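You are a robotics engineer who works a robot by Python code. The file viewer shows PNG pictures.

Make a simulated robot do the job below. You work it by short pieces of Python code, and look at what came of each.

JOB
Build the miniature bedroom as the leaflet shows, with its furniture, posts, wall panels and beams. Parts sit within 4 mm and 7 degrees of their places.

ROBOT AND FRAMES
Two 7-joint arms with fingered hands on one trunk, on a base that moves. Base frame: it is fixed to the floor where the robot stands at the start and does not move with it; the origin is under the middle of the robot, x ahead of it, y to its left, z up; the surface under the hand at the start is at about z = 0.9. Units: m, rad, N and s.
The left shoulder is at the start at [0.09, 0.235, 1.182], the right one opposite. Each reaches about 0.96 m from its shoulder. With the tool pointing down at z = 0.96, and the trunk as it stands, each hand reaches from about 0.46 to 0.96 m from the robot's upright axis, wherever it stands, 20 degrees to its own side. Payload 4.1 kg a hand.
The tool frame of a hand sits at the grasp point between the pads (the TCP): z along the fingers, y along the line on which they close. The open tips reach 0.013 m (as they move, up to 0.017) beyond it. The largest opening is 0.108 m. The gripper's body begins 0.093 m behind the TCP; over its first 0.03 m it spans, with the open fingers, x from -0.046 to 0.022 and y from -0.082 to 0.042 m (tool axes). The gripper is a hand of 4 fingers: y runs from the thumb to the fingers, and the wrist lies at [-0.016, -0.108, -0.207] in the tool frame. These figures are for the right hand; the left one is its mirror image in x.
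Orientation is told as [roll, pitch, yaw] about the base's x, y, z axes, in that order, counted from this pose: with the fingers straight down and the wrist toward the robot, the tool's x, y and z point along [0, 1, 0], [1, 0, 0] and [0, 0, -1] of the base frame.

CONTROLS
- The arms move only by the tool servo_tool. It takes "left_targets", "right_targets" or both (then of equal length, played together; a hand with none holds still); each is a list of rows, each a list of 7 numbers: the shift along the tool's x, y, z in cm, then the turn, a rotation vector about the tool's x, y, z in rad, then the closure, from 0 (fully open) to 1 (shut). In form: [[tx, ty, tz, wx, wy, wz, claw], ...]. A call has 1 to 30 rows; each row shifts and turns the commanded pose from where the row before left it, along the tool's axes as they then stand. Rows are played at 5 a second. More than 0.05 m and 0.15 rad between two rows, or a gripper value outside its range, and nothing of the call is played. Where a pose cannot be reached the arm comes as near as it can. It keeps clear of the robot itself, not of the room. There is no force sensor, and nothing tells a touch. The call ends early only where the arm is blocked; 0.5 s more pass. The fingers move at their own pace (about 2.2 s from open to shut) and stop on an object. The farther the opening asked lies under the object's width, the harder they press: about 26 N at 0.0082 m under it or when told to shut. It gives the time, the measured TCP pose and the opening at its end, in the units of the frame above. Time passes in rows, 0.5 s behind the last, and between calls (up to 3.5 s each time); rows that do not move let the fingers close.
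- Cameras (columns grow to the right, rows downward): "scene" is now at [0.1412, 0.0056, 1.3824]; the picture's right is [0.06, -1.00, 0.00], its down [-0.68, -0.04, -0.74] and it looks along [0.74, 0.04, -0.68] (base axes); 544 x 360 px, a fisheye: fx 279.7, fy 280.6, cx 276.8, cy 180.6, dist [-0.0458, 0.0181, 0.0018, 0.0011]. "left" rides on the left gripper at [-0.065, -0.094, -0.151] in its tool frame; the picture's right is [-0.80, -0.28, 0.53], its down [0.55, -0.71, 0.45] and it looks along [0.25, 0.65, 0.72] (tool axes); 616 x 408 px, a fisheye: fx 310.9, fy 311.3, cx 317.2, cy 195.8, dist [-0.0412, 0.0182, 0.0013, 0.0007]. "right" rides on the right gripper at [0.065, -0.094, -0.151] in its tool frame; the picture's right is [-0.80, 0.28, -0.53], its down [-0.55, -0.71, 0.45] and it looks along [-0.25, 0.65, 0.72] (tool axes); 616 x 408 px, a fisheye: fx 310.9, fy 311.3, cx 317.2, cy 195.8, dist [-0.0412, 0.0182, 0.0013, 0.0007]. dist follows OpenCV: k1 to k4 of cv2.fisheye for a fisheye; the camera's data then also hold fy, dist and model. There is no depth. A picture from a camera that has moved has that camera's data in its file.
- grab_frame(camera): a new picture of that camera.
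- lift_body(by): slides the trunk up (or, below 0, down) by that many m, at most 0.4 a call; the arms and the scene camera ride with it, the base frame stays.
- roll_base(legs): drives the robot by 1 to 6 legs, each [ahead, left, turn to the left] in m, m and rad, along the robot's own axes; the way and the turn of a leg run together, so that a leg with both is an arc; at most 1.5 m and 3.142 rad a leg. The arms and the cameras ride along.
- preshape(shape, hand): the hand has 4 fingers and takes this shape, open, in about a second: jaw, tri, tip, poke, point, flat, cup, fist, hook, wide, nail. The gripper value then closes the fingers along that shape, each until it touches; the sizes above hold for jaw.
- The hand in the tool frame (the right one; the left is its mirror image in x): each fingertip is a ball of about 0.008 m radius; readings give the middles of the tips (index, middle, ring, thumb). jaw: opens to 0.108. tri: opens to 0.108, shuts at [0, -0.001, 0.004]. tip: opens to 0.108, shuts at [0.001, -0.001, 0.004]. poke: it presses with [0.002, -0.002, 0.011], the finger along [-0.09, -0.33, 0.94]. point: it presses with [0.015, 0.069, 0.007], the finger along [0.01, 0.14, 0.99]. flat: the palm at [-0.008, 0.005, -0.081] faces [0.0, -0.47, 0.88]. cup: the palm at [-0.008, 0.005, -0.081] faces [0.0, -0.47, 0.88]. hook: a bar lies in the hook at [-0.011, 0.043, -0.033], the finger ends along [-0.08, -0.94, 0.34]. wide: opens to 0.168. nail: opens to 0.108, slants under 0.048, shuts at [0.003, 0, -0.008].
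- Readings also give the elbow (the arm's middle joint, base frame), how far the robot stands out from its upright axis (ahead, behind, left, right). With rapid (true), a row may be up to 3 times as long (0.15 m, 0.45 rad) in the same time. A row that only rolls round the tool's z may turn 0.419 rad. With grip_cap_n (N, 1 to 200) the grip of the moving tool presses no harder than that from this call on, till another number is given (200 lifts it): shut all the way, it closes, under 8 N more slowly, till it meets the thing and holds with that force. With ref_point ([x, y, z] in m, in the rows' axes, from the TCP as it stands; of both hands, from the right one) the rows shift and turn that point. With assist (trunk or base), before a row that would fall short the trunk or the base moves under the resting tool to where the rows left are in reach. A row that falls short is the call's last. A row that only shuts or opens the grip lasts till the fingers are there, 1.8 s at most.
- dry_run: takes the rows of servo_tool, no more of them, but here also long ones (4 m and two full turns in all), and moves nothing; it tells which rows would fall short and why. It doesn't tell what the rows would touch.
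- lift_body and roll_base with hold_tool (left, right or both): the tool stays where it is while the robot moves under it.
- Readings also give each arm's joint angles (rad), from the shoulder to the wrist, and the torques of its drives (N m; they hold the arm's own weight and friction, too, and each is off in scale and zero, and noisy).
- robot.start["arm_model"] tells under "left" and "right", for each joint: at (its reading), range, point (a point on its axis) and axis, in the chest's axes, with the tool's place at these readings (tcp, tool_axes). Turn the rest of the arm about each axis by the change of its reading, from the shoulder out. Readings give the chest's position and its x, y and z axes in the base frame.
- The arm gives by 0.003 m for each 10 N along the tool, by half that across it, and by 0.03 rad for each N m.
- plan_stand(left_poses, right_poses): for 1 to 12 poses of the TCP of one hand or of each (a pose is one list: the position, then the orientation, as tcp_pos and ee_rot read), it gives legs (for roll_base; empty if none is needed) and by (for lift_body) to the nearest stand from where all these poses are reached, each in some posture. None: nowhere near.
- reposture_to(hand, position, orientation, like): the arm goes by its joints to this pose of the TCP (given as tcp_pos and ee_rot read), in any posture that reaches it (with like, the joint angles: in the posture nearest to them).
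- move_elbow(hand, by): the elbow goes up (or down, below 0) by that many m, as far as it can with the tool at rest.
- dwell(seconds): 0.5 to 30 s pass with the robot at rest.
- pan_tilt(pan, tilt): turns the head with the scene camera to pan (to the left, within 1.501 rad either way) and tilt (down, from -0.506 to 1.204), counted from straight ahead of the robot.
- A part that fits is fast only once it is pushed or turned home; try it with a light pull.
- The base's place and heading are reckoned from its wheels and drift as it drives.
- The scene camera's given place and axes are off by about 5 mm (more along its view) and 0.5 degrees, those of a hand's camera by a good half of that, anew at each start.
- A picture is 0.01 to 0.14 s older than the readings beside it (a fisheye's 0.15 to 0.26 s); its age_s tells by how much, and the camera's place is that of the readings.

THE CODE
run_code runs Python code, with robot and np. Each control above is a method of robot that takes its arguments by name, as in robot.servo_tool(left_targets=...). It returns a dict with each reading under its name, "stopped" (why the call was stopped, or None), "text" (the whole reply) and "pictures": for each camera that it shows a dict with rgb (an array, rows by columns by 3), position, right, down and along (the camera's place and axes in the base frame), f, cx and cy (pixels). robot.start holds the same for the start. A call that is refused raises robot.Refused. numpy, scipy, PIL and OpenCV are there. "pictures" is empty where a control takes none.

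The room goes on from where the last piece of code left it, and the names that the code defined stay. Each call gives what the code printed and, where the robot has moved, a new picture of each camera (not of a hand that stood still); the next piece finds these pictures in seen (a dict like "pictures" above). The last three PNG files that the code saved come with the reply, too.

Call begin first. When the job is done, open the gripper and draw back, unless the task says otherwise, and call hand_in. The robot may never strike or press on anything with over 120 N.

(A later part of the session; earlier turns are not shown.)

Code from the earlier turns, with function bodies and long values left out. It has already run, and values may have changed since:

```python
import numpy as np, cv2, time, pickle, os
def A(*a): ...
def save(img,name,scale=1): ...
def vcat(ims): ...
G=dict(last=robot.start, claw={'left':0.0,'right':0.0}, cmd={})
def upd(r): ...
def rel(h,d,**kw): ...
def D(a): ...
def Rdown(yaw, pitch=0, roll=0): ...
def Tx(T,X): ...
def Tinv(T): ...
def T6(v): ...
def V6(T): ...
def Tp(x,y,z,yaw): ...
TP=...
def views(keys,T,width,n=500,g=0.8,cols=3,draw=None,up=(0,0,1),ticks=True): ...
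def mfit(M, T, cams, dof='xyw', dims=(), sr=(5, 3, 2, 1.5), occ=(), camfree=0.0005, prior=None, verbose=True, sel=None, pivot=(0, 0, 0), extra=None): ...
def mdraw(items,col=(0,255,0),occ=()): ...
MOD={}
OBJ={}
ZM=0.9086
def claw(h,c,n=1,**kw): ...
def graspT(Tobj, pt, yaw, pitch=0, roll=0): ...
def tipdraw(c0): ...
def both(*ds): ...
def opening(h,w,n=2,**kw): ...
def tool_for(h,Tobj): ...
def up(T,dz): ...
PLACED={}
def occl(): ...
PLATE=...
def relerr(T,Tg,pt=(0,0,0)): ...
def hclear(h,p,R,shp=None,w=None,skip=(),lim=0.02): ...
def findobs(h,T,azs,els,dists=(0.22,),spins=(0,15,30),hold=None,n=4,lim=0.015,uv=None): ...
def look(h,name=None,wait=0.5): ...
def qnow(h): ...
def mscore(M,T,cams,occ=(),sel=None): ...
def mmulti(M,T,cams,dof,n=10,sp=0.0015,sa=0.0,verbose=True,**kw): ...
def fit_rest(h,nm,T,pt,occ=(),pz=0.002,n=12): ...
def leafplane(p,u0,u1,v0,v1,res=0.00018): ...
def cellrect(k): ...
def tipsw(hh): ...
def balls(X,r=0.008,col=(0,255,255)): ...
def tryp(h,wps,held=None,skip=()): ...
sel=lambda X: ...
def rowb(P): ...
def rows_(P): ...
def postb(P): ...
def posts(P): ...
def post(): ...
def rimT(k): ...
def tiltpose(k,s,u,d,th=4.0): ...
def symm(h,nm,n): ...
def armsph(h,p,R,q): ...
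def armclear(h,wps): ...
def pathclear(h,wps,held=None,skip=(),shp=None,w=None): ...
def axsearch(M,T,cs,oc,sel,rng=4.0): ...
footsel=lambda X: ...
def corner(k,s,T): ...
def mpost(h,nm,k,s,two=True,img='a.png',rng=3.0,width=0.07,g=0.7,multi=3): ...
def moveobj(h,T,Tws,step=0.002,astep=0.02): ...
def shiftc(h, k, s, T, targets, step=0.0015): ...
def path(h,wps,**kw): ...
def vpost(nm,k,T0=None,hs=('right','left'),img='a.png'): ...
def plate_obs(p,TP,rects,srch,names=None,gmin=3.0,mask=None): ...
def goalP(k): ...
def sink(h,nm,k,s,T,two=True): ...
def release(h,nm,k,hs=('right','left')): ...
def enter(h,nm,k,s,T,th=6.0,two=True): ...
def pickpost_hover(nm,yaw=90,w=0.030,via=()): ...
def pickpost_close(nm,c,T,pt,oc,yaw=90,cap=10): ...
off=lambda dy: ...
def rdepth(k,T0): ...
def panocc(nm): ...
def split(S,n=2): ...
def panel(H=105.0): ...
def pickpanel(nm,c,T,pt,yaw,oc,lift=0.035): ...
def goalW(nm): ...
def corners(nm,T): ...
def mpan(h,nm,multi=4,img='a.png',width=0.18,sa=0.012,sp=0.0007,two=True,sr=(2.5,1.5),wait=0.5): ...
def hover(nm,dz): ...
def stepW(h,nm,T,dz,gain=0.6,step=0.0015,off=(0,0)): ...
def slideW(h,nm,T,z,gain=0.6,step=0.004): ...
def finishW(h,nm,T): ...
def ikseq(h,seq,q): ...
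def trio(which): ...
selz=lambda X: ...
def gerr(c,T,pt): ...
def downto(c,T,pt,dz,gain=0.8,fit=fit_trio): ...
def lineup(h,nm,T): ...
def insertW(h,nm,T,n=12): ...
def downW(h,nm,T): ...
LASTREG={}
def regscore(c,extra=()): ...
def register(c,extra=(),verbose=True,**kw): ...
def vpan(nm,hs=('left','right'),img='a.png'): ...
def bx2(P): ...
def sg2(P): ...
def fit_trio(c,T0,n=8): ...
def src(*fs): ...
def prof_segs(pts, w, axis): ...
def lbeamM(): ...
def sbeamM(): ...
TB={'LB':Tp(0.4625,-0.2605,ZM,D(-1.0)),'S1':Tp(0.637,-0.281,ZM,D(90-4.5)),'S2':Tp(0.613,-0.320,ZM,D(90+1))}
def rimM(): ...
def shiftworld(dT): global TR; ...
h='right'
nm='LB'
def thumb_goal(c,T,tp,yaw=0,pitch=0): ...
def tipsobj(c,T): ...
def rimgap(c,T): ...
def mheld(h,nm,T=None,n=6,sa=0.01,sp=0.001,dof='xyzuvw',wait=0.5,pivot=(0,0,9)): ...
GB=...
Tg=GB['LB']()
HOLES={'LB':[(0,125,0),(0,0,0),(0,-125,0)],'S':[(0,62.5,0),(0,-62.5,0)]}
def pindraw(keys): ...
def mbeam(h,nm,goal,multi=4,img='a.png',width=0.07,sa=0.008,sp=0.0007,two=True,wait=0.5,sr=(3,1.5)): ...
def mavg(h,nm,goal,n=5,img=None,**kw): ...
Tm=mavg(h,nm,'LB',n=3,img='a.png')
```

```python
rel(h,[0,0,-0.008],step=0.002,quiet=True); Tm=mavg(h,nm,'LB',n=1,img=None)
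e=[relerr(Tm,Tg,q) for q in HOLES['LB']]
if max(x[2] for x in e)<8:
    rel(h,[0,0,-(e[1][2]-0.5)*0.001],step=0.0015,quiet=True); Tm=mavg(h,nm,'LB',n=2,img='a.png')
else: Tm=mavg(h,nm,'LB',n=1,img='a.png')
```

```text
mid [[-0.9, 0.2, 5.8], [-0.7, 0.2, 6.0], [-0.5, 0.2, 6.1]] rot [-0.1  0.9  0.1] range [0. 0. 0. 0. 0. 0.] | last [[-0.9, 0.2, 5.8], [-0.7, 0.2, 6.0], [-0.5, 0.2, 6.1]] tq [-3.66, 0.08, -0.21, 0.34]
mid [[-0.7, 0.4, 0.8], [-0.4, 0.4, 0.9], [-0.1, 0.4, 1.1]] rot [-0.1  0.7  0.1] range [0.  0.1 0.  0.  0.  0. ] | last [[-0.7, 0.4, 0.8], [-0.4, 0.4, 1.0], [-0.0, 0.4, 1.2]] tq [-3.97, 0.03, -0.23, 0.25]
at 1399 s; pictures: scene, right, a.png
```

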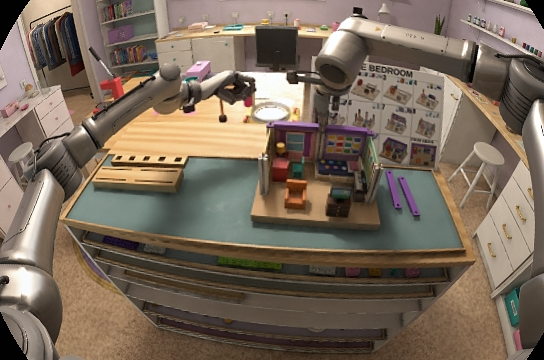

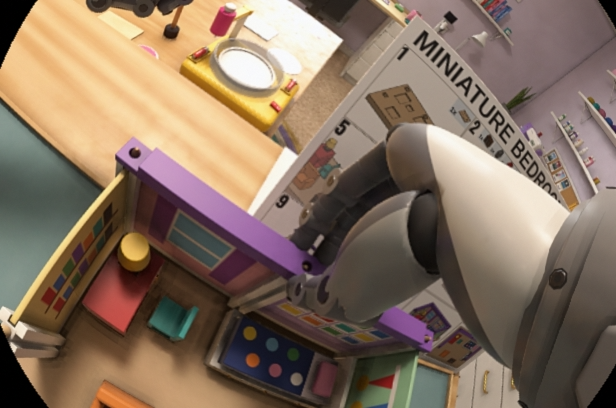

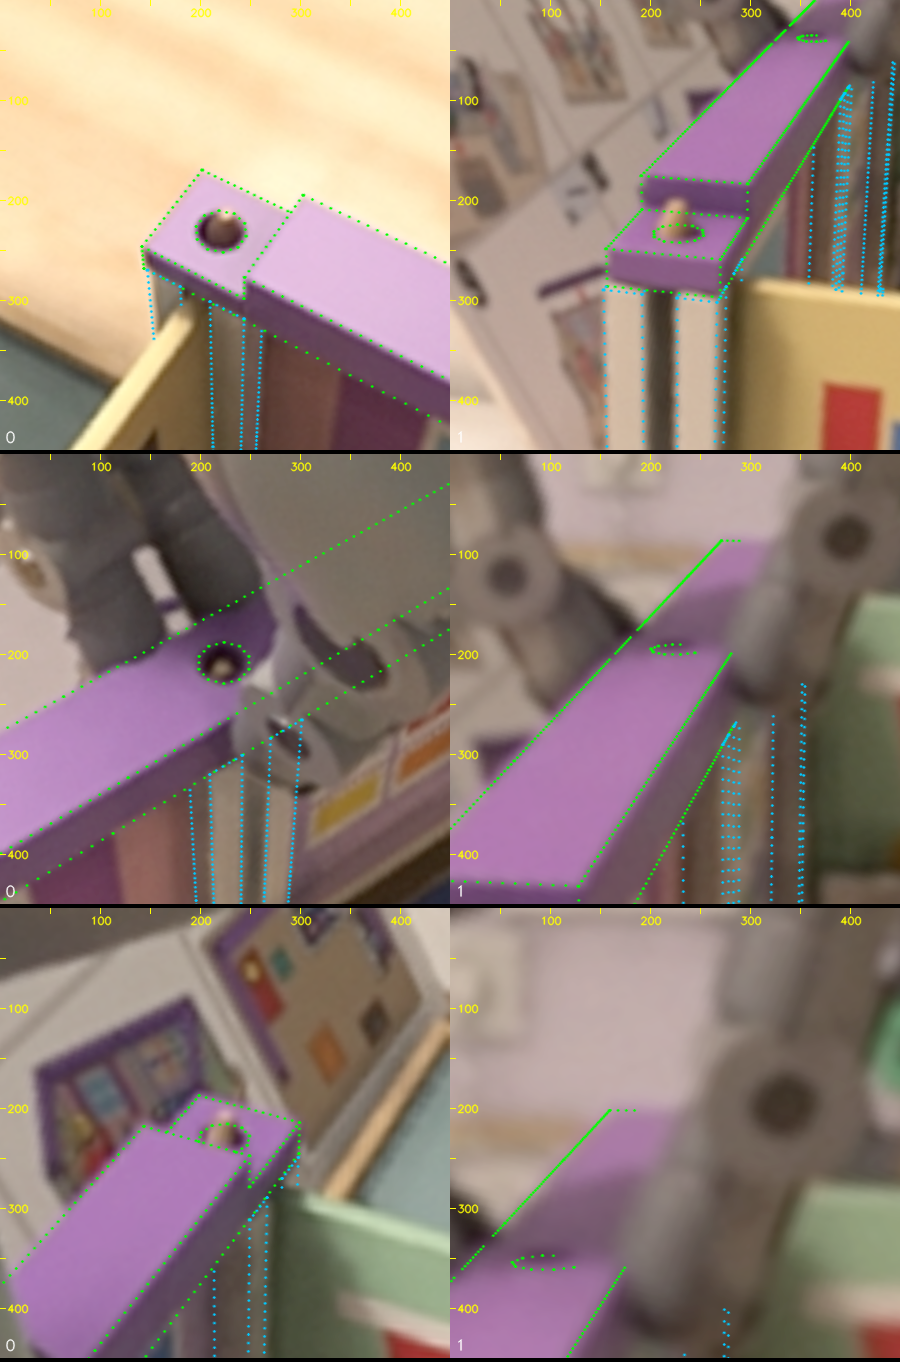

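```python
rel(h,[0,0,-0.0022],step=0.0012); Tm=mavg(h,nm,'LB',n=1,img=None)
rel(h,[0,0,0.0011],step=0.0012,quiet=True); opening(h,0.030,3); rel(h,[0,0,0.035],step=0.008,quiet=True)
def vbeam(nm,goal,T0=None,width=0.07,img='a.png',cams=('right','left')):
    M=MOD[nm]; Tg=GB[goal](); T=Tg.copy() if T0 is None else T0; PLACED.pop(nm,None)
    cs=[register(look(k,wait=0.5 if i==0 else 0),extra=[(M,T)],verbose=False) for i,k in enumerate(cams)]
    oc=occl()+[(PLATE,TP)]; kw=dict(camfree=0.0004,prior=[0.002]*3+[0.03]*3,occ=oc,pivot=(0,0,6))
    T=mmulti(M,T,cs,'xyzuvw',n=6,sp=0.0007,sa=0.005,sr=(3,1.5),verbose=False,**kw); sc=mscore(M,T,G['fitcams'],oc)
    hs=HOLES['LB' if nm=='LB' else 'S']
    print(nm,'holes',[np.round(relerr(T,Tg,q)[:3],1).tolist() for q in hs],'rot',np.round(relerr(T,Tg)[3:],1),'sc',int(sc))
    if img: save(vcat([views(cs,Tx(Tg,np.array(q)*0.001+[0,0,0.004]),width,n=450,cols=2,g=0.7) for q in hs]),img)
    PLACED[nm]=T; return T
T=vbeam('LB','LB')
```

```text
right pos [ 0.7269 -0.073   1.0512] rpy(deg) [-0.9 -1.9 -2.2] w 0.0111 | err mm [-2.1 -0.6  2.1] deg [ 0.4 -0.1  0. ]
mid [[-0.8, 0.5, 0.1], [-0.6, 0.5, -0.1], [-0.5, 0.5, -0.3]] rot [0.1 1.  0.1] range [0. 0. 0. 0. 0. 0.] | last [[-0.8, 0.5, 0.1], [-0.6, 0.5, -0.1], [-0.5, 0.5, -0.3]] tq [-3.61, 0.19, -0.17, 0.25]
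LB holes [[-0.7, -0.0, 0.2], [-0.5, -0.0, -0.0], [-0.3, -0.0, -0.2]] rot [0.1 1.1 0.1] sc 570
at 1405 s; pictures: scene, right, a.png
```

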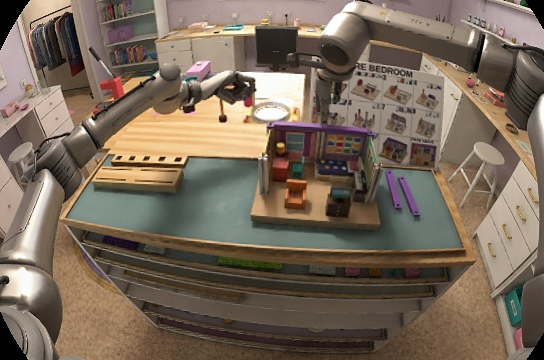

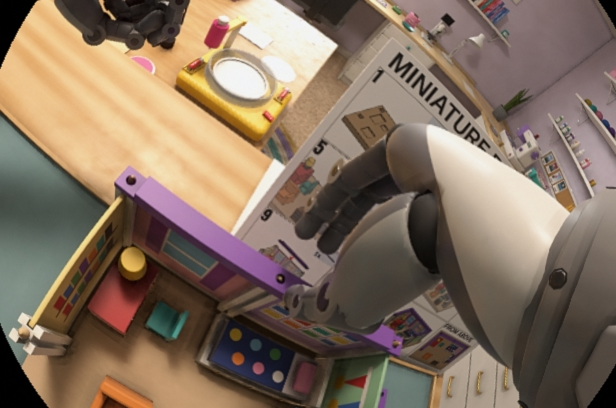

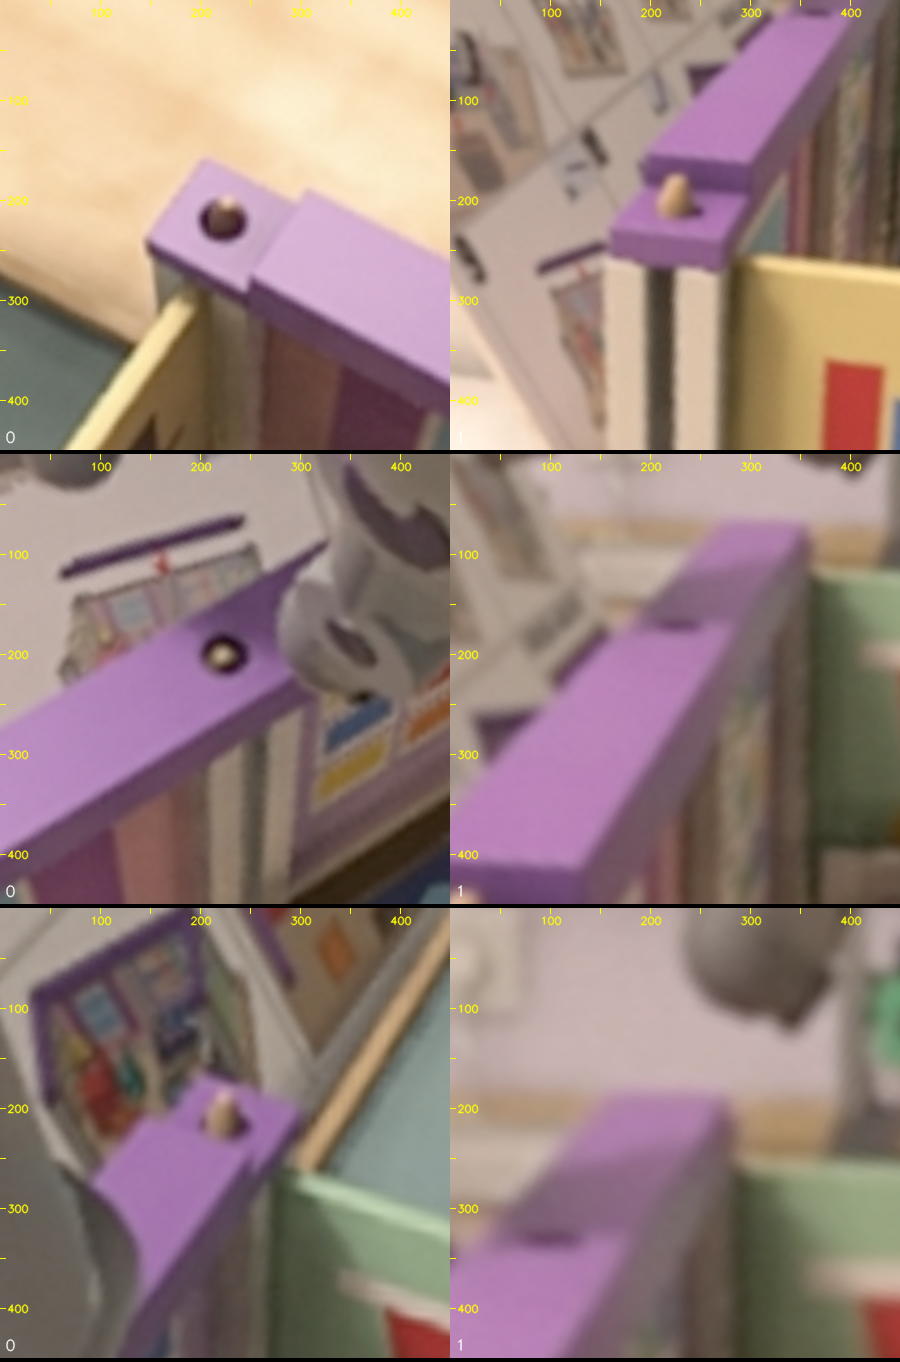

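```python
for k in ('S1','S2'):
    print(k,np.round(TB[k][:3,3],3),np.round(np.degrees(np.arctan2(TB[k][1,0],TB[k][0,0])),1))
    for yaw in (0,180):
        for off in (-4,10,20):
            p,R=graspT(TB[k],(0,off,9.5),yaw,-2.5); print('  relyaw',yaw,'off',off,hclear('right',p,R,shp='tri',w=0.024,skip=(k,'mat'),lim=0.03))
for g in ('SL','SR'):
    for yaw in (0,180):
        p,R=graspT(GB[g](),(0,0,9.5),yaw,-2.5); print(g,yaw,np.round(p,3),hclear('right',p,R,shp='tri',w=0.03,lim=0.03), np.round(np.linalg.norm(p+R@A(-0.016,-0.108,-0.207)-A(0.09,-0.235,1.182)),3))
```

```text
S1 [ 0.653 -0.277  0.909] 86.8
  relyaw 0 off -4 {'S2': -1.5, 'mat': 1.3, 'plate': 15.9, 'green': 27.0}
  relyaw 0 off 10 {'S2': -0.5, 'mat': 1.3, 'plate': 15.8, 'green': 26.9}
  relyaw 0 off 20 {'S2': 0.2, 'mat': 1.3, 'plate': 15.8, 'green': 26.9}
  relyaw 180 off -4 {'green': -11.2, 'S2': -4.5, 'mat': 1.3, 'p4': 3.4, 'p3': 12.2}
  relyaw 180 off 10 {'green': -11.2, 'S2': -3.9, 'p3': 0.8, 'mat': 1.3, 'p4': 2.6}
  relyaw 180 off 20 {'green': -11.3, 'p3': -7.3, 'S2': -3.3, 'mat': 1.3, 'p4': 5.3}
S2 [ 0.63  -0.317  0.909] 92.1
  relyaw 0 off -4 {'S1': -3.4, 'mat': 1.3}
  relyaw 0 off 10 {'S1': -2.4, 'mat': 1.3}
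  relyaw 0 off 20 {'S1': -2.2, 'mat': 1.3}
  relyaw 180 off -4 {'S1': 0.5, 'mat': 1.3, 'p3': 6.0, 'p4': 9.3, 'green': 12.9}
  relyaw 180 off 10 {'mat': 1.3, 'S1': 1.6, 'p3': 3.1, 'green': 13.7, 'p4': 20.0}
  relyaw 180 off 20 {'mat': 1.3, 'S1': 2.5, 'p3': 2.9, 'green': 14.3, 'p4': 28.5}
SL 0 [0.668 0.056 1.051] {'yel': 15.6} 0.703
SL 180 [0.668 0.055 1.051] {'yel': 15.1} 0.617
SR 0 [ 0.655 -0.194  1.051] {'green': 15.7} 0.582
SR 180 [ 0.655 -0.194  1.051] {'green': 15.1} 0.584
at 1405 s; pictures: none, as the robot has not moved
```

```python
h='right'
for off in (-4,-15):
    p,R=graspT(GB['SL'](),(0,off,9.5),0,-2.5)
    print(tryp(h,[(A(0.68,-0.05,1.13),None),(p+[0,0,0.05],R),(p,R)]))
p,R=graspT(TB['S1'],(0,12,9.5),0,-2.5)
print(np.round(qnow(h),2), G['last']["right joints allow a turn about the tool's z of"])
wS=[(A(0.72,-0.08,1.16),None),(A(0.66,-0.22,1.16),Rdown(-90)),(A(0.64,-0.30,1.16),Rdown(-180)),(A(0.64,-0.30,1.14),R),(p+[0,0,0.05],R)]
print(tryp(h,wS))
```

```text
{'yel': 15.1} 6 every row is in reach
True
{'yel': 15.0, 'p0': 25.8} 6 every row is in reach
True
Traceback (most recent call last):
  File "code283", line 6, in <module>
    print(np.round(qnow(h),2), G['last']["right joints allow a turn about the tool's z of"])
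                               ~~~~~~~~~^^^^^^^^^^^^^^^^^^^^^^^^^^^^^^^^^^^^^^^^^^^^^^^^^^^
KeyError: "right joints allow a turn about the tool's z of"
at 1405 s; pictures: scene
```

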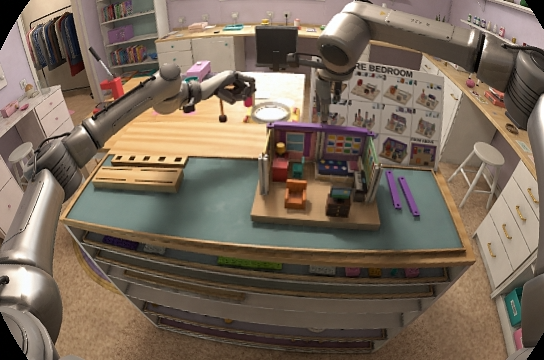

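```python
p,R=graspT(TB['S1'],(0,12,9.5),0,-2.5); p0=G['cmd'][h][0]
wS=[(A(p0[0],p0[1],1.13),None),(A(0.64,-0.22,1.13),Rdown(-60)),(A(0.59,-0.30,1.13),Rdown(-160)),(A(0.62,-0.31,1.12),R),(p+[0,-0.01,0.12],R),(p+[0,0,0.05],R)]
ok=tryp(h,wS)
if ok:
    path(h,wS,step=0.025,astep=0.13); opening(h,0.024,2)
    nm='S1'; pt=(0,12,9.5); c,T=fit_rest(h,nm,TB[nm],pt,occ=[(MOD['S2'],TB['S2'])]); print(tipsobj(c,T),np.round(qnow(h),2))
    T2=mfit(MOD['S2'],T@Tinv(TB['S1'])@TB['S2'],[c],'xyw',sr=(3,1.5),camfree=1e-5)
    save(views([c],Tx(T,A(0,0,0.01)),0.22,n=800,cols=1,draw=both(mdraw([(MOD[nm],T),(MOD['S2'],T2)]),tipdraw(c))),'a.png')
```

```text
{'green': 25.3} 16 every row is in reach
right pos [ 0.6394 -0.2791  0.9705] rpy(deg) [ 0.  -3.1 86.7] w 0.0288 | err mm [-2.  -2.4 -1.3] deg [ 0.6 -0.  -0. ]
multi [92, 92, 92, 92, 92, 92, 92, 92, 92, 40, 33, 15] [ 652.7 -277.2  907.8] [ 0.   0.  86.6]
  grasp point in tool [-4.2 -1.3 50.2]
[[ 19.1  26.5  59.1]
 [ 18.3   6.4  60.7]
 [-11.6 -10.3 123.3]
 [-21.9  15.4  58.8]] [ 1.69  1.22 -2.12  1.42 -0.26  0.94  1.43]
fit [ 629.4 -316.8  907.8] [ 0.   0.  92.1] sd {'x': 0.13, 'y': 0.04, 'w': 0.06} {} n/med [(253, 0.16)]
at 1418 s; pictures: scene, right, a.png
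```

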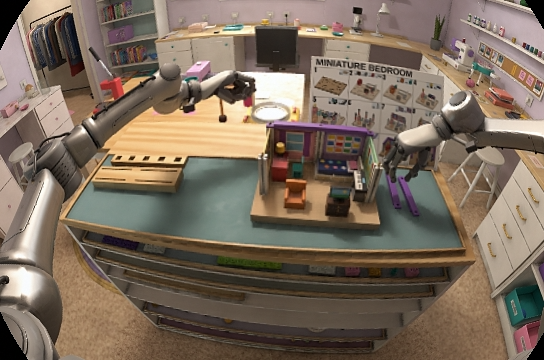

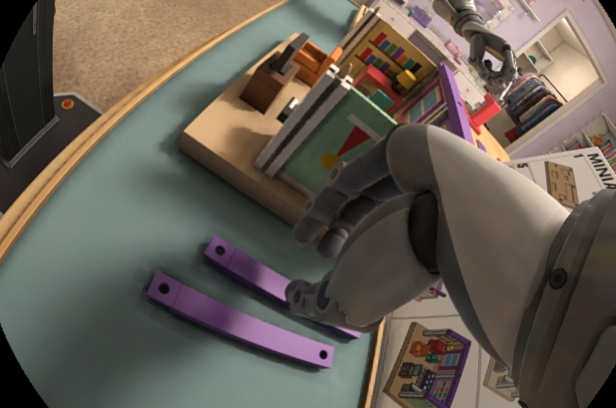

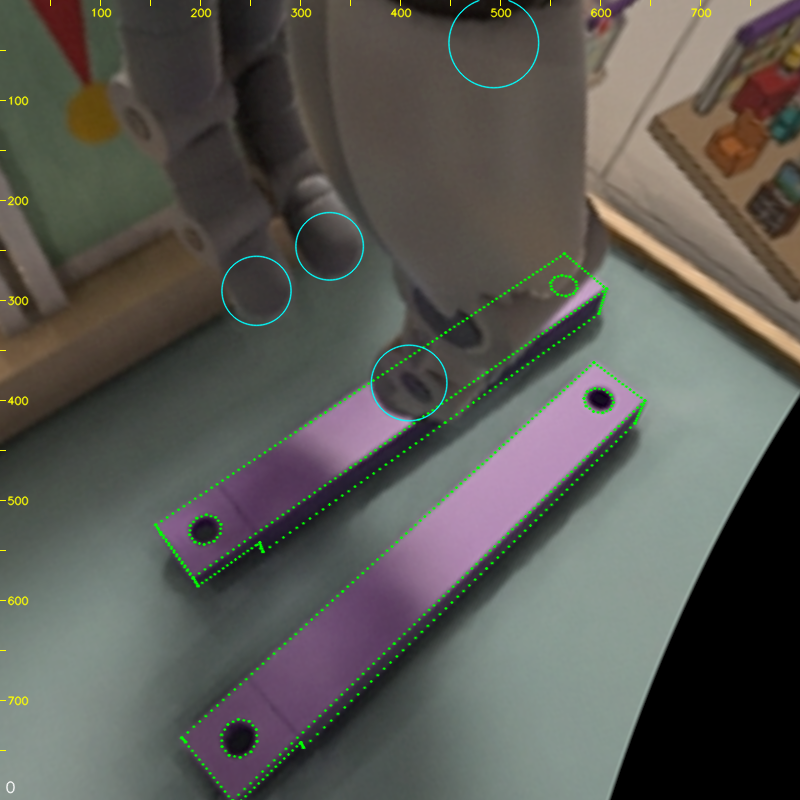

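```python
opening(h,0.04,1); opening(h,0.025,2); upd(robot.dwell(seconds=0.5))
def fit2(h,nm,T,oth=None,n=6):
    c=look(h); oc=occl()+[(PLATE,TP)]
    kw=dict(camfree=1e-5,prior=[0.003,0.003,0.0015]+[0.03]*3)
    if oth:
        Rel=Tinv(TB[nm])@TB[oth]; To=mmulti(MOD[oth],T@Rel,[c],'xyzw',n=n,sp=0.0012,sa=0.005,sr=(4,2.5,1.5),verbose=False,occ=oc,**kw); T=To@Tinv(Rel)
        T1=mfit(MOD[nm],T,[c],'xyw',sr=(2.5,1.5),verbose=False,occ=oc,camfree=1e-5); print('  rel. shift',np.round(relerr(T1,T),1)); T=T1
    else: T=mmulti(MOD[nm],T,[c],'xyzw',n=n,sp=0.0012,sa=0.005,sr=(4,2.5,1.5),verbose=False,occ=oc,**kw)
    print('  tips',tipsobj(c,T)[[0,1,3]].tolist(),'z',round(T[2,3],4),'tq',G['last'][h+'_joint torques'][3:]); return c,T
c,T=fit2(h,nm,T,'S2')
path(h,[thumb_goal(c,T,(-19,12,32),0,-2.5)],step=0.008); c,T=fit2(h,nm,T,'S2')
path(h,[thumb_goal(c,T,(-18.8,12,21),0,-2.5)],step=0.003); c,T=fit2(h,nm,T,'S2')
save(views([c],Tx(T,A(0,0,0.01)),0.18,n=700,cols=1,draw=both(mdraw([(MOD[nm],T)]),tipdraw(c))),'a.png')
```

```text
rel. shift [-0.2  0.   0.   0.   0.  -0.1]
  tips [[18.8, 24.7, 60.5], [19.5, 7.4, 58.5], [-22.6, 14.9, 59.1]] z 0.9086 tq [-4.24, 1.12, 0.25, 0.28]
right pos [ 0.6431 -0.2738  0.9432] rpy(deg) [-0.1 -2.5 86.9] w 0.0236 | err mm [-1.3 -0.3 -1.3] deg [ 0.4 -0.2  0.2]
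  rel. shift [-0.2  0.2  0.   0.   0.  -0.1]
  tips [[23.3, 21.5, 32.0], [24.0, 4.2, 30.0], [-18.1, 11.6, 31.0]] z 0.9074 tq [-4.09, 1.08, 0.23, 0.3]
right pos [ 0.6423 -0.2749  0.9345] rpy(deg) [ 0.  -2.5 86.9] w 0.0236 | err mm [-1.7 -0.7 -0. ] deg [ 0.4 -0.1  0.3]
  rel. shift [-0.2  0.   0.   0.   0.  -0. ]
  tips [[22.9, 21.1, 22.0], [23.5, 3.8, 19.9], [-18.5, 11.3, 20.9]] z 0.9081 tq [-4.11, 1.12, 0.26, 0.28]
at 1425 s; pictures: scene, right, a.png
```

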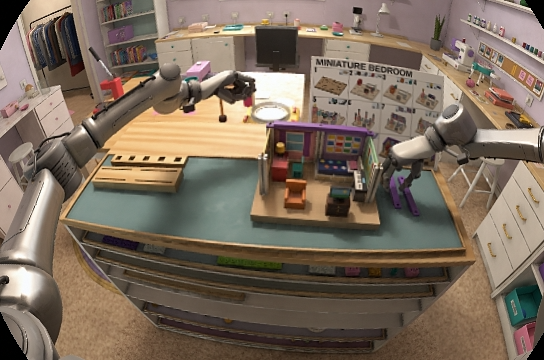

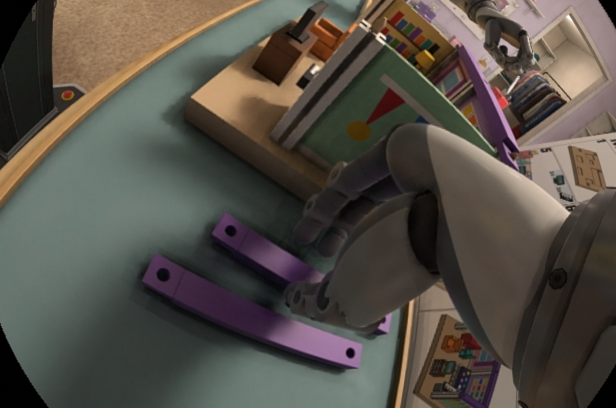

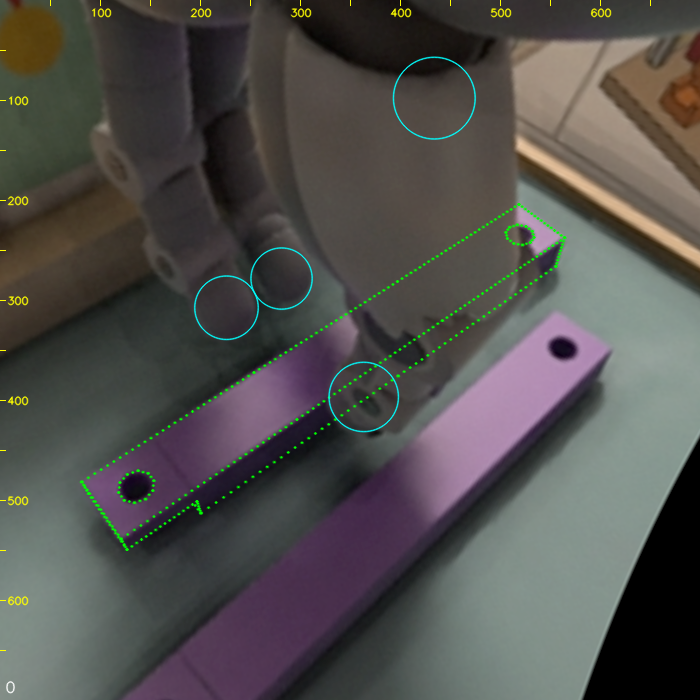

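```python
path(h,[thumb_goal(c,T,(-18.7,11.5,14),0,-2.5)],step=0.002,quiet=True); c,T=fit2(h,nm,T,'S2')
dz=tipsobj(c,T)[3][2]-10.0
rel(h,[0,0,-dz*0.001],step=0.0015); c,T=fit2(h,nm,T,'S2')
save(views([c],Tx(T,A(0,0,0.01)),0.18,n=700,cols=1,draw=both(mdraw([(MOD[nm],T)]),tipdraw(c))),'a.png')
```

```text
rel. shift [-0.1  0.1  0.   0.   0.  -0. ]
  tips [[23.0, 21.4, 13.9], [23.6, 4.1, 11.9], [-18.4, 11.7, 12.8]] z 0.909 tq [-4.16, 1.02, 0.27, 0.3]
right pos [ 0.6429 -0.2738  0.9211] rpy(deg) [ 0.  -2.5 86.9] w 0.0236 | err mm [-0.8  0.6 -3.7] deg [ 0.4 -0.2  0.3]
  rel. shift [-0.2 -0.1  0.   0.   0.   0. ]
  tips [[22.6, 21.6, 11.6], [23.2, 4.3, 9.6], [-18.8, 11.9, 10.5]] z 0.9087 tq [-4.18, 1.06, 0.3, 0.28]
at 1428 s; pictures: scene, right, a.png
```

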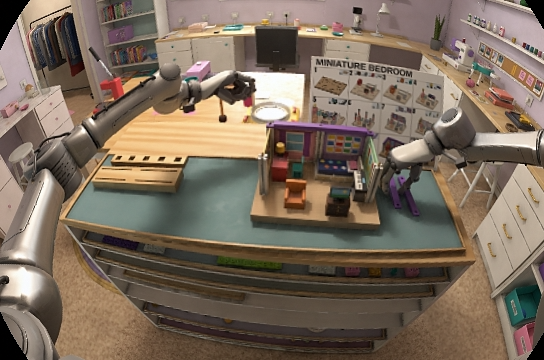

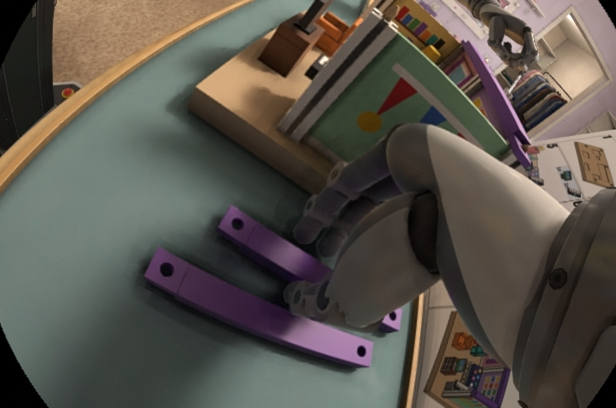

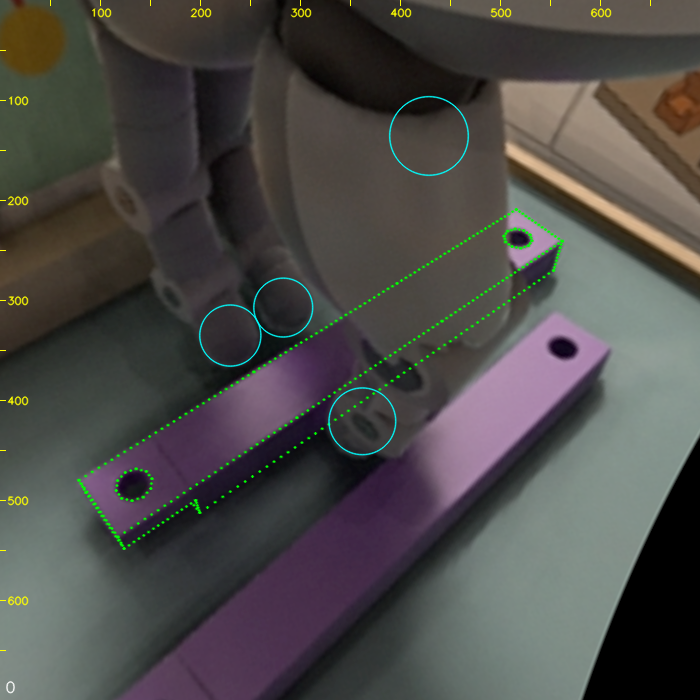

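```python
rel(h,[0,0,-0.00105],step=0.0015,quiet=True); c,T=fit2(h,nm,T,'S2',n=3)
claw(h,1.0,3,grip_cap_n=12)
c,T=mheld(h,nm,T@Tp(0.002,0,0,0),n=10,sa=0.02,pivot=(0,12,9))
rel(h,[0,0,0.014],step=0.003,quiet=True); c,T=mheld(h,nm,n=12,sa=0.025,pivot=(0,12,9))
upd(robot.dwell(seconds=2)); c,T=mheld(h,nm,n=12,sa=0.025,pivot=(0,12,9))
save(views([c],Tx(T,A(0,0,0.01)),0.2,n=800,cols=1,g=0.6,draw=both(mdraw([(MOD[nm],T)]),tipdraw(c))),'a.png')
```

```text
rel. shift [-0.2 -0.1  0.   0.   0.   0. ]
  tips [[22.5, 21.6, 11.8], [23.1, 4.3, 9.7], [-19.0, 11.9, 10.6]] z 0.9085 tq [-4.21, 1.05, 0.29, 0.24]
held [[14.3, 22.8, 12.4], [13.5, 3.6, 12.0], [-15.1, 12.2, 10.8]] rpy [-0.8  0.8 85.5] sc 112 w 0.0129
held [[13.7, 22.2, 11.2], [13.4, 3.8, 12.2], [-15.2, 12.3, 10.4]] rpy [ 0.4  1.6 85.5] sc 114 w 0.0138
held [[13.6, 22.2, 11.4], [13.3, 3.8, 12.3], [-15.3, 12.3, 10.5]] rpy [ 0.2  1.6 85.4] sc 114 w 0.0144
at 1436 s; pictures: scene, right, a.png
```

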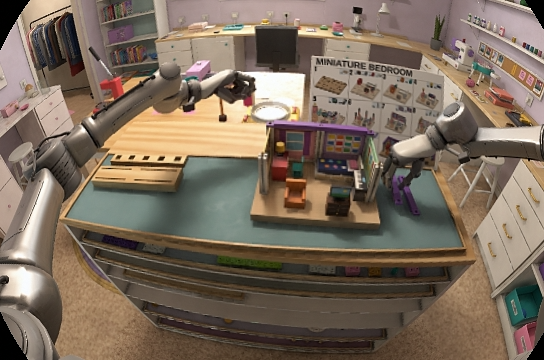

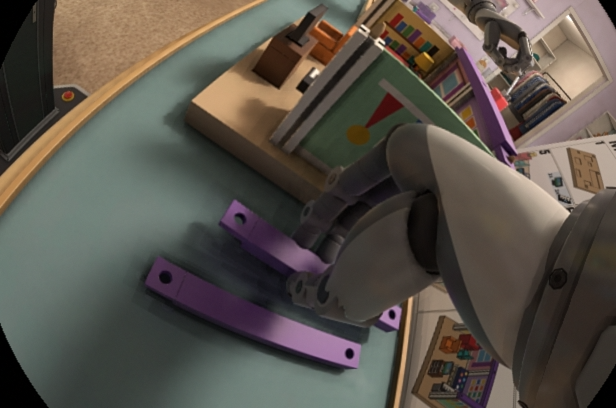

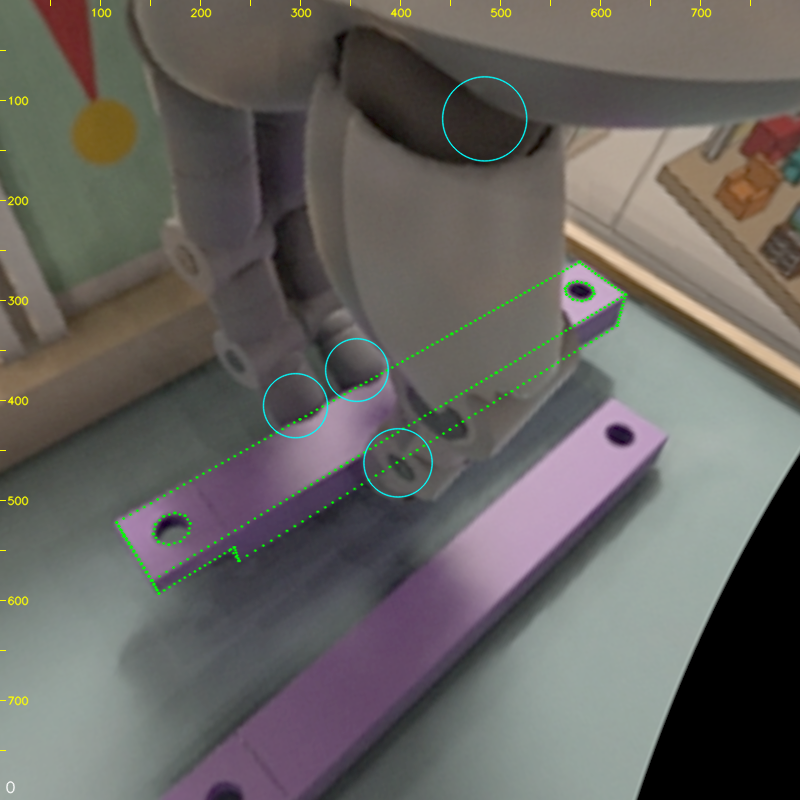

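```python
print(np.round(np.array(c['ft'])*1000,1))
Tw=T.copy(); Tw=Tp(T[0,3],T[1,3]+0.004,ZM,np.arctan2(T[1,0],T[0,0]))
moveobj(h,T,[up(Tw,0.008),up(Tw,0.0003)],step=0.002); c,T=mheld(h,nm,n=6,sa=0.02,pivot=(0,12,9)); print(T[:3,3])
opening(h,0.026,3); upd(robot.dwell(seconds=0.5))
c,T=fit2(h,nm,Tp(T[0,3],T[1,3],ZM,np.arctan2(T[1,0],T[0,0])),n=10)
save(views([c],Tx(T,A(0,0,0.01)),0.2,n=700,cols=1,g=0.6,draw=both(mdraw([(MOD[nm],T)]),tipdraw(c))),'a.png')
```

```text
[[  8.9  14.2   4.2]
 [ -9.5  13.5   3.3]
 [-26.7  -3.6 -71.5]
 [ -0.3 -14.9   3. ]]
held [[13.9, 21.9, 11.4], [13.4, 3.4, 12.1], [-15.1, 12.2, 10.7]] rpy [-0.5 -0.5 85.6] sc 110 w 0.013
[ 0.6502 -0.2708  0.9076]
  tips [[20.6, 23.6, 11.4], [21.5, 2.4, 12.4], [-20.9, 11.3, 9.8]] z 0.9079 tq [-4.1, 1.02, 0.29, 0.27]
at 1441 s; pictures: scene, right, a.png
```

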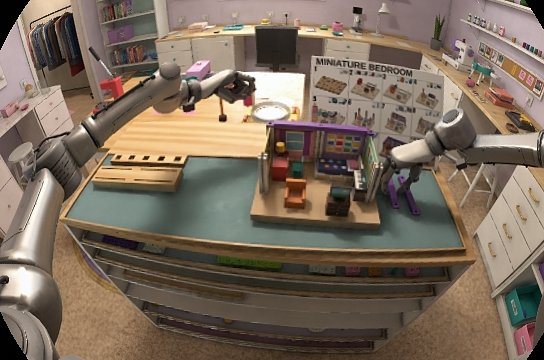

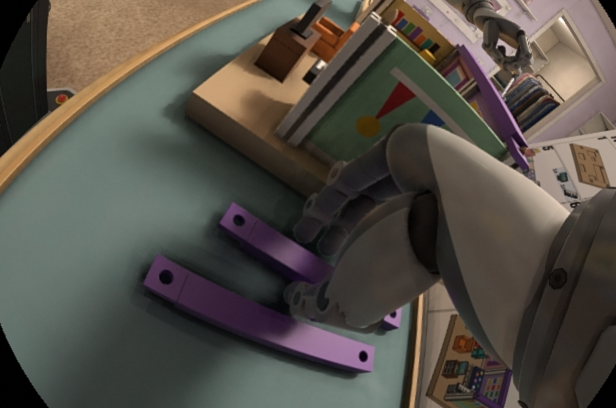

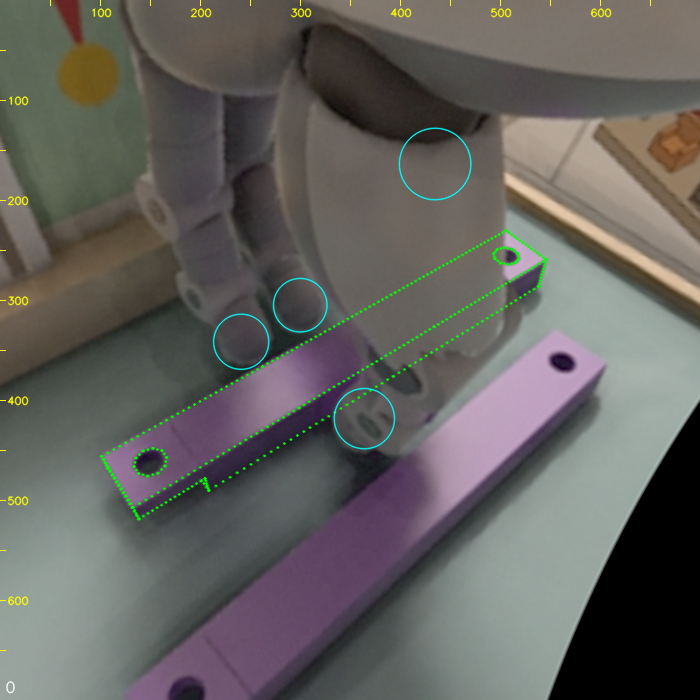

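```python
path(h,[thumb_goal(c,T,(-20.5,11,15),0,-1),thumb_goal(c,T,(-20.5,2,15),0,1.0)],step=0.003,quiet=True); c,T=fit2(h,nm,T,n=8)
path(h,[thumb_goal(c,T,(-20.5,2,9.4),0,1.0)],step=0.0015,quiet=True); c,T=fit2(h,nm,T,n=8)
tp=tipsobj(c,T)
if tp[3][2]<10.6:
    claw(h,1.0,3,grip_cap_n=12)
    c,T=mheld(h,nm,T,n=10,sa=0.02,pivot=(0,2,9))
    rel(h,[0,0,0.014],step=0.003,quiet=True); c,T=mheld(h,nm,n=12,sa=0.025,pivot=(0,2,9))
    upd(robot.dwell(seconds=2)); c,T=mheld(h,nm,n=12,sa=0.025,pivot=(0,2,9))
save(views([c],Tx(T,A(0,0,0.01)),0.2,n=800,cols=1,g=0.6,draw=both(mdraw([(MOD[nm],T)]),tipdraw(c))),'a.png')
```

```text
tips [[20.9, 13.7, 13.0], [21.9, -7.5, 13.9], [-20.5, 1.3, 15.0]] z 0.908 tq [-4.07, 1.08, 0.22, 0.23]
  tips [[21.1, 14.5, 7.8], [21.9, -6.7, 8.8], [-20.4, 2.6, 10.2]] z 0.9097 tq [-4.26, 0.65, 0.29, 0.25]
held [[14.6, 13.2, 9.7], [14.4, -5.5, 8.3], [-14.1, 4.2, 8.8]] rpy [-0.2  2.3 85. ] sc 114 w 0.0137
held [[14.4, 13.3, 10.3], [13.6, -4.6, 9.0], [-15.2, 3.8, 10.3]] rpy [-0.1  2.1 84.7] sc 118 w 0.0129
held [[14.5, 13.2, 10.3], [13.7, -4.6, 9.0], [-15.1, 3.9, 10.2]] rpy [ 0.1  2.3 84.8] sc 115 w 0.0125
at 1451 s; pictures: scene, right, a.png
```

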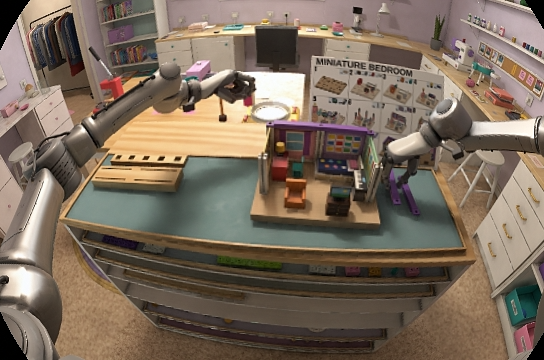

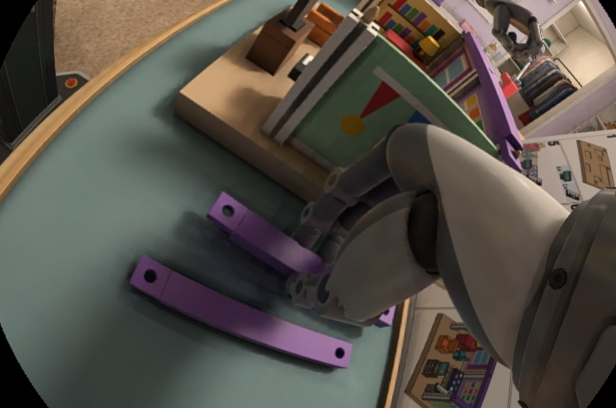

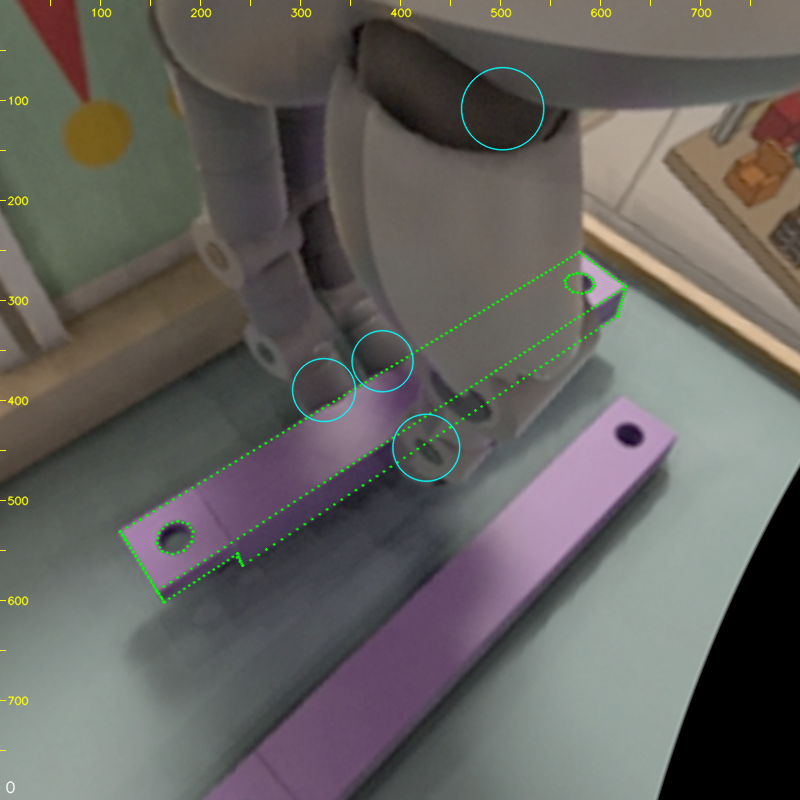

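```python
OBJ.pop('S1',None); Tg=GB['SR']()
p,R=tool_for(h,up(Tg,0.04)); p0,R0_=G['cmd'][h]
w=[(p0+[0,-0.004,0.035],None),(A(0.61,-0.35,1.0),None),(A(0.60,-0.35,1.0),Rdown(-185)),(A(0.62,-0.35,1.02),R),(A(0.63,-0.33,p[2]+0.015),R),(p+[0,0,0.015],R),(p,R)]
ok=tryp(h,w,held=nm)
if ok:
    path(h,w[:4],step=0.015,astep=0.1); c,T=mheld(h,nm,n=12,sa=0.025,pivot=(0,2,9))
    save(views([c],Tx(T,A(0,0,0.01)),0.2,n=700,cols=1,g=0.6,draw=both(mdraw([(MOD[nm],T)]),tipdraw(c))),'a.png')
```

```text
{'S2': 22.1, 'held-mat': 22.3, 'held-S2': 22.7, 'plate': 22.7, 'green': 22.9} 15 every row is in reach
right pos [ 0.6156 -0.3495  1.018 ] rpy(deg) [  0.   -0.5 -92.2] w 0.0128 | err mm [-4.4  0.5 -2. ] deg [ 0.6 -0.2 -0.3]
held [[13.3, 14.3, 8.9], [14.0, -4.8, 9.0], [-15.2, 3.7, 10.0]] rpy [ -0.   -0.7 -92.7] sc 127 w 0.014
at 1462 s; pictures: scene, right, a.png
```

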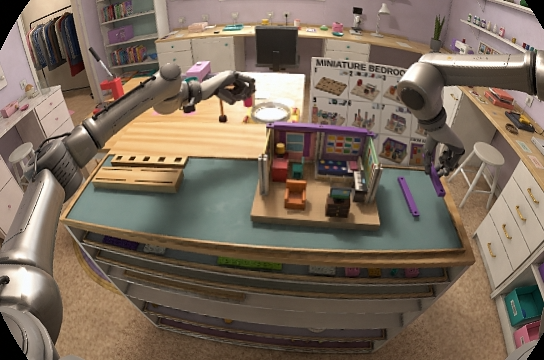

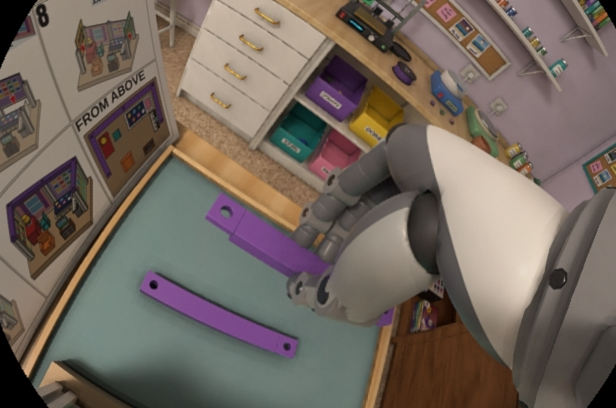

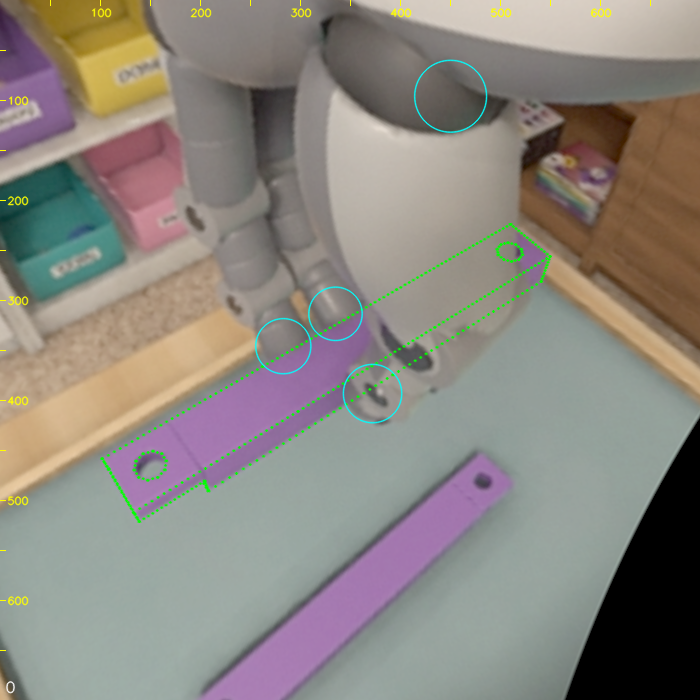

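```python
p,R=tool_for(h,up(Tg,0.04))
w=[(A(0.63,-0.33,p[2]+0.015),R),(p+[0,0,0.015],R),(p,R)]
if tryp(h,w,held=nm): path(h,w,step=0.015,astep=0.1)
LASTREG.pop('right',None)
T=mbeam(h,nm,'SR',width=0.12,multi=10,sa=0.02,sr=(5,3,1.5))
tgt=Tx(Tg,A(0,-0.03,0.01))
res=findobs('left',tgt,(-60,-45,-30,-15),(12,20),dists=(0.22,0.28),spins=(0,20),n=16)
```

```text
{'held-p3': 26.8, 'held-p4': 27.4} 4 every row is in reach
right pos [ 0.6559 -0.1967  1.0895] rpy(deg) [ -0.2   0.5 -92.6] w 0.0136 | err mm [-2.8 -1.6 -1.6] deg [ 0.3  0.1 -0.1]
S1 holes [[0.3, -4.2, 39.7], [-1.2, -4.2, 39.2]] rot [ 0.3  2.3 -0.7] | slip [-1.  -0.1  0.3  0.4  1.9 -0.2] sc 216 tq [-6.07, 0.1, 0.51, 0.3]
(-60, 12, 0.22, 20) cl 31 hh 50 tcp [ 0.693 -0.078  1.093] rpy [  8. -56. -49.] wrist [0.531 0.089 1.119] cam [ 0.517 -0.006  1.093] zmin 1.050
(-60, 20, 0.22, 0) cl 34 hh 71 tcp [ 0.692 -0.07   1.063] rpy [-14. -41. -27.] wrist [0.533 0.084 1.14 ] cam [ 0.522 -0.013  1.123] zmin 1.024
(-45, 12, 0.22, 0) cl 43 hh 85 tcp [ 0.657 -0.056  1.053] rpy [-21. -48.  -7.] wrist [0.458 0.058 1.099] cam [ 0.473 -0.04   1.093] zmin 1.005
(-45, 20, 0.22, 0) cl 62 hh 76 tcp [ 0.658 -0.057  1.063] rpy [-14. -41. -12.] wrist [0.465 0.051 1.14 ] cam [ 0.479 -0.046  1.123] zmin 1.024
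(-30, 12, 0.22, 0) cl 58 hh 94 tcp [ 0.621 -0.052  1.053] rpy [-21. -48.   8.] wrist [0.399 0.006 1.099] cam [ 0.439 -0.085  1.093] zmin 1.005
(-30, 20, 0.22, 0) cl 65 hh 83 tcp [ 0.622 -0.053  1.063] rpy [-14. -41.   3.] wrist [0.407 0.001 1.14 ] cam [ 0.446 -0.089  1.123] zmin 1.024
(-15, 12, 0.22, 0) cl 50 hh 105 tcp [ 0.584 -0.058  1.053] rpy [-21. -48.  23.] wrist [ 0.355 -0.059  1.099] cam [ 0.417 -0.137  1.093] zmin 1.005
(-15, 20, 0.22, 0) cl 64 hh 94 tcp [ 0.586 -0.058  1.063] rpy [-14. -41.  18.] wrist [ 0.365 -0.062  1.14 ] cam [ 0.425 -0.139  1.123] zmin 1.024
(-60, 12, 0.28, 0) cl 32 hh 110 tcp [ 0.662 -0.018  1.065] rpy [-21. -48. -22.] wrist [0.499 0.143 1.111] cam [0.488 0.045 1.106] zmin 1.018
(-60, 20, 0.28, 0) cl 58 hh 83 tcp [ 0.664 -0.021  1.083] rpy [-14. -41. -27.] wrist [0.505 0.133 1.16 ] cam [0.493 0.035 1.143] zmin 1.044
(-45, 12, 0.28, 0) cl 26 hh 118 tcp [ 0.616 -0.014  1.065] rpy [-21. -48.  -7.] wrist [0.416 0.099 1.111] cam [0.431 0.001 1.106] zmin 1.018
(-45, 20, 0.28, 0) cl 46 hh 92 tcp [ 0.618 -0.017  1.083] rpy [-14. -41. -12.] wrist [0.425 0.091 1.16 ] cam [ 0.439 -0.006  1.143] zmin 1.044
(-30, 12, 0.28, 0) cl 53 hh 132 tcp [ 0.57  -0.023  1.065] rpy [-21. -48.   8.] wrist [0.348 0.035 1.111] cam [ 0.388 -0.056  1.106] zmin 1.018
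(-30, 20, 0.28, 0) cl 64 hh 106 tcp [ 0.573 -0.024  1.083] rpy [-14. -41.   3.] wrist [0.358 0.029 1.16 ] cam [ 0.397 -0.061  1.143] zmin 1.044
(-15, 12, 0.28, 0) cl 80 hh 143 tcp [ 0.528 -0.043  1.065] rpy [-21. -48.  23.] wrist [ 0.298 -0.044  1.111] cam [ 0.36  -0.122  1.106] zmin 1.018
(-15, 20, 0.28, 0) cl 95 hh 124 tcp [ 0.531 -0.044  1.083] rpy [-14. -41.  18.] wrist [ 0.31  -0.047  1.16 ] cam [ 0.371 -0.124  1.143] zmin 1.044
at 1467 s; pictures: scene, right, a.png
```

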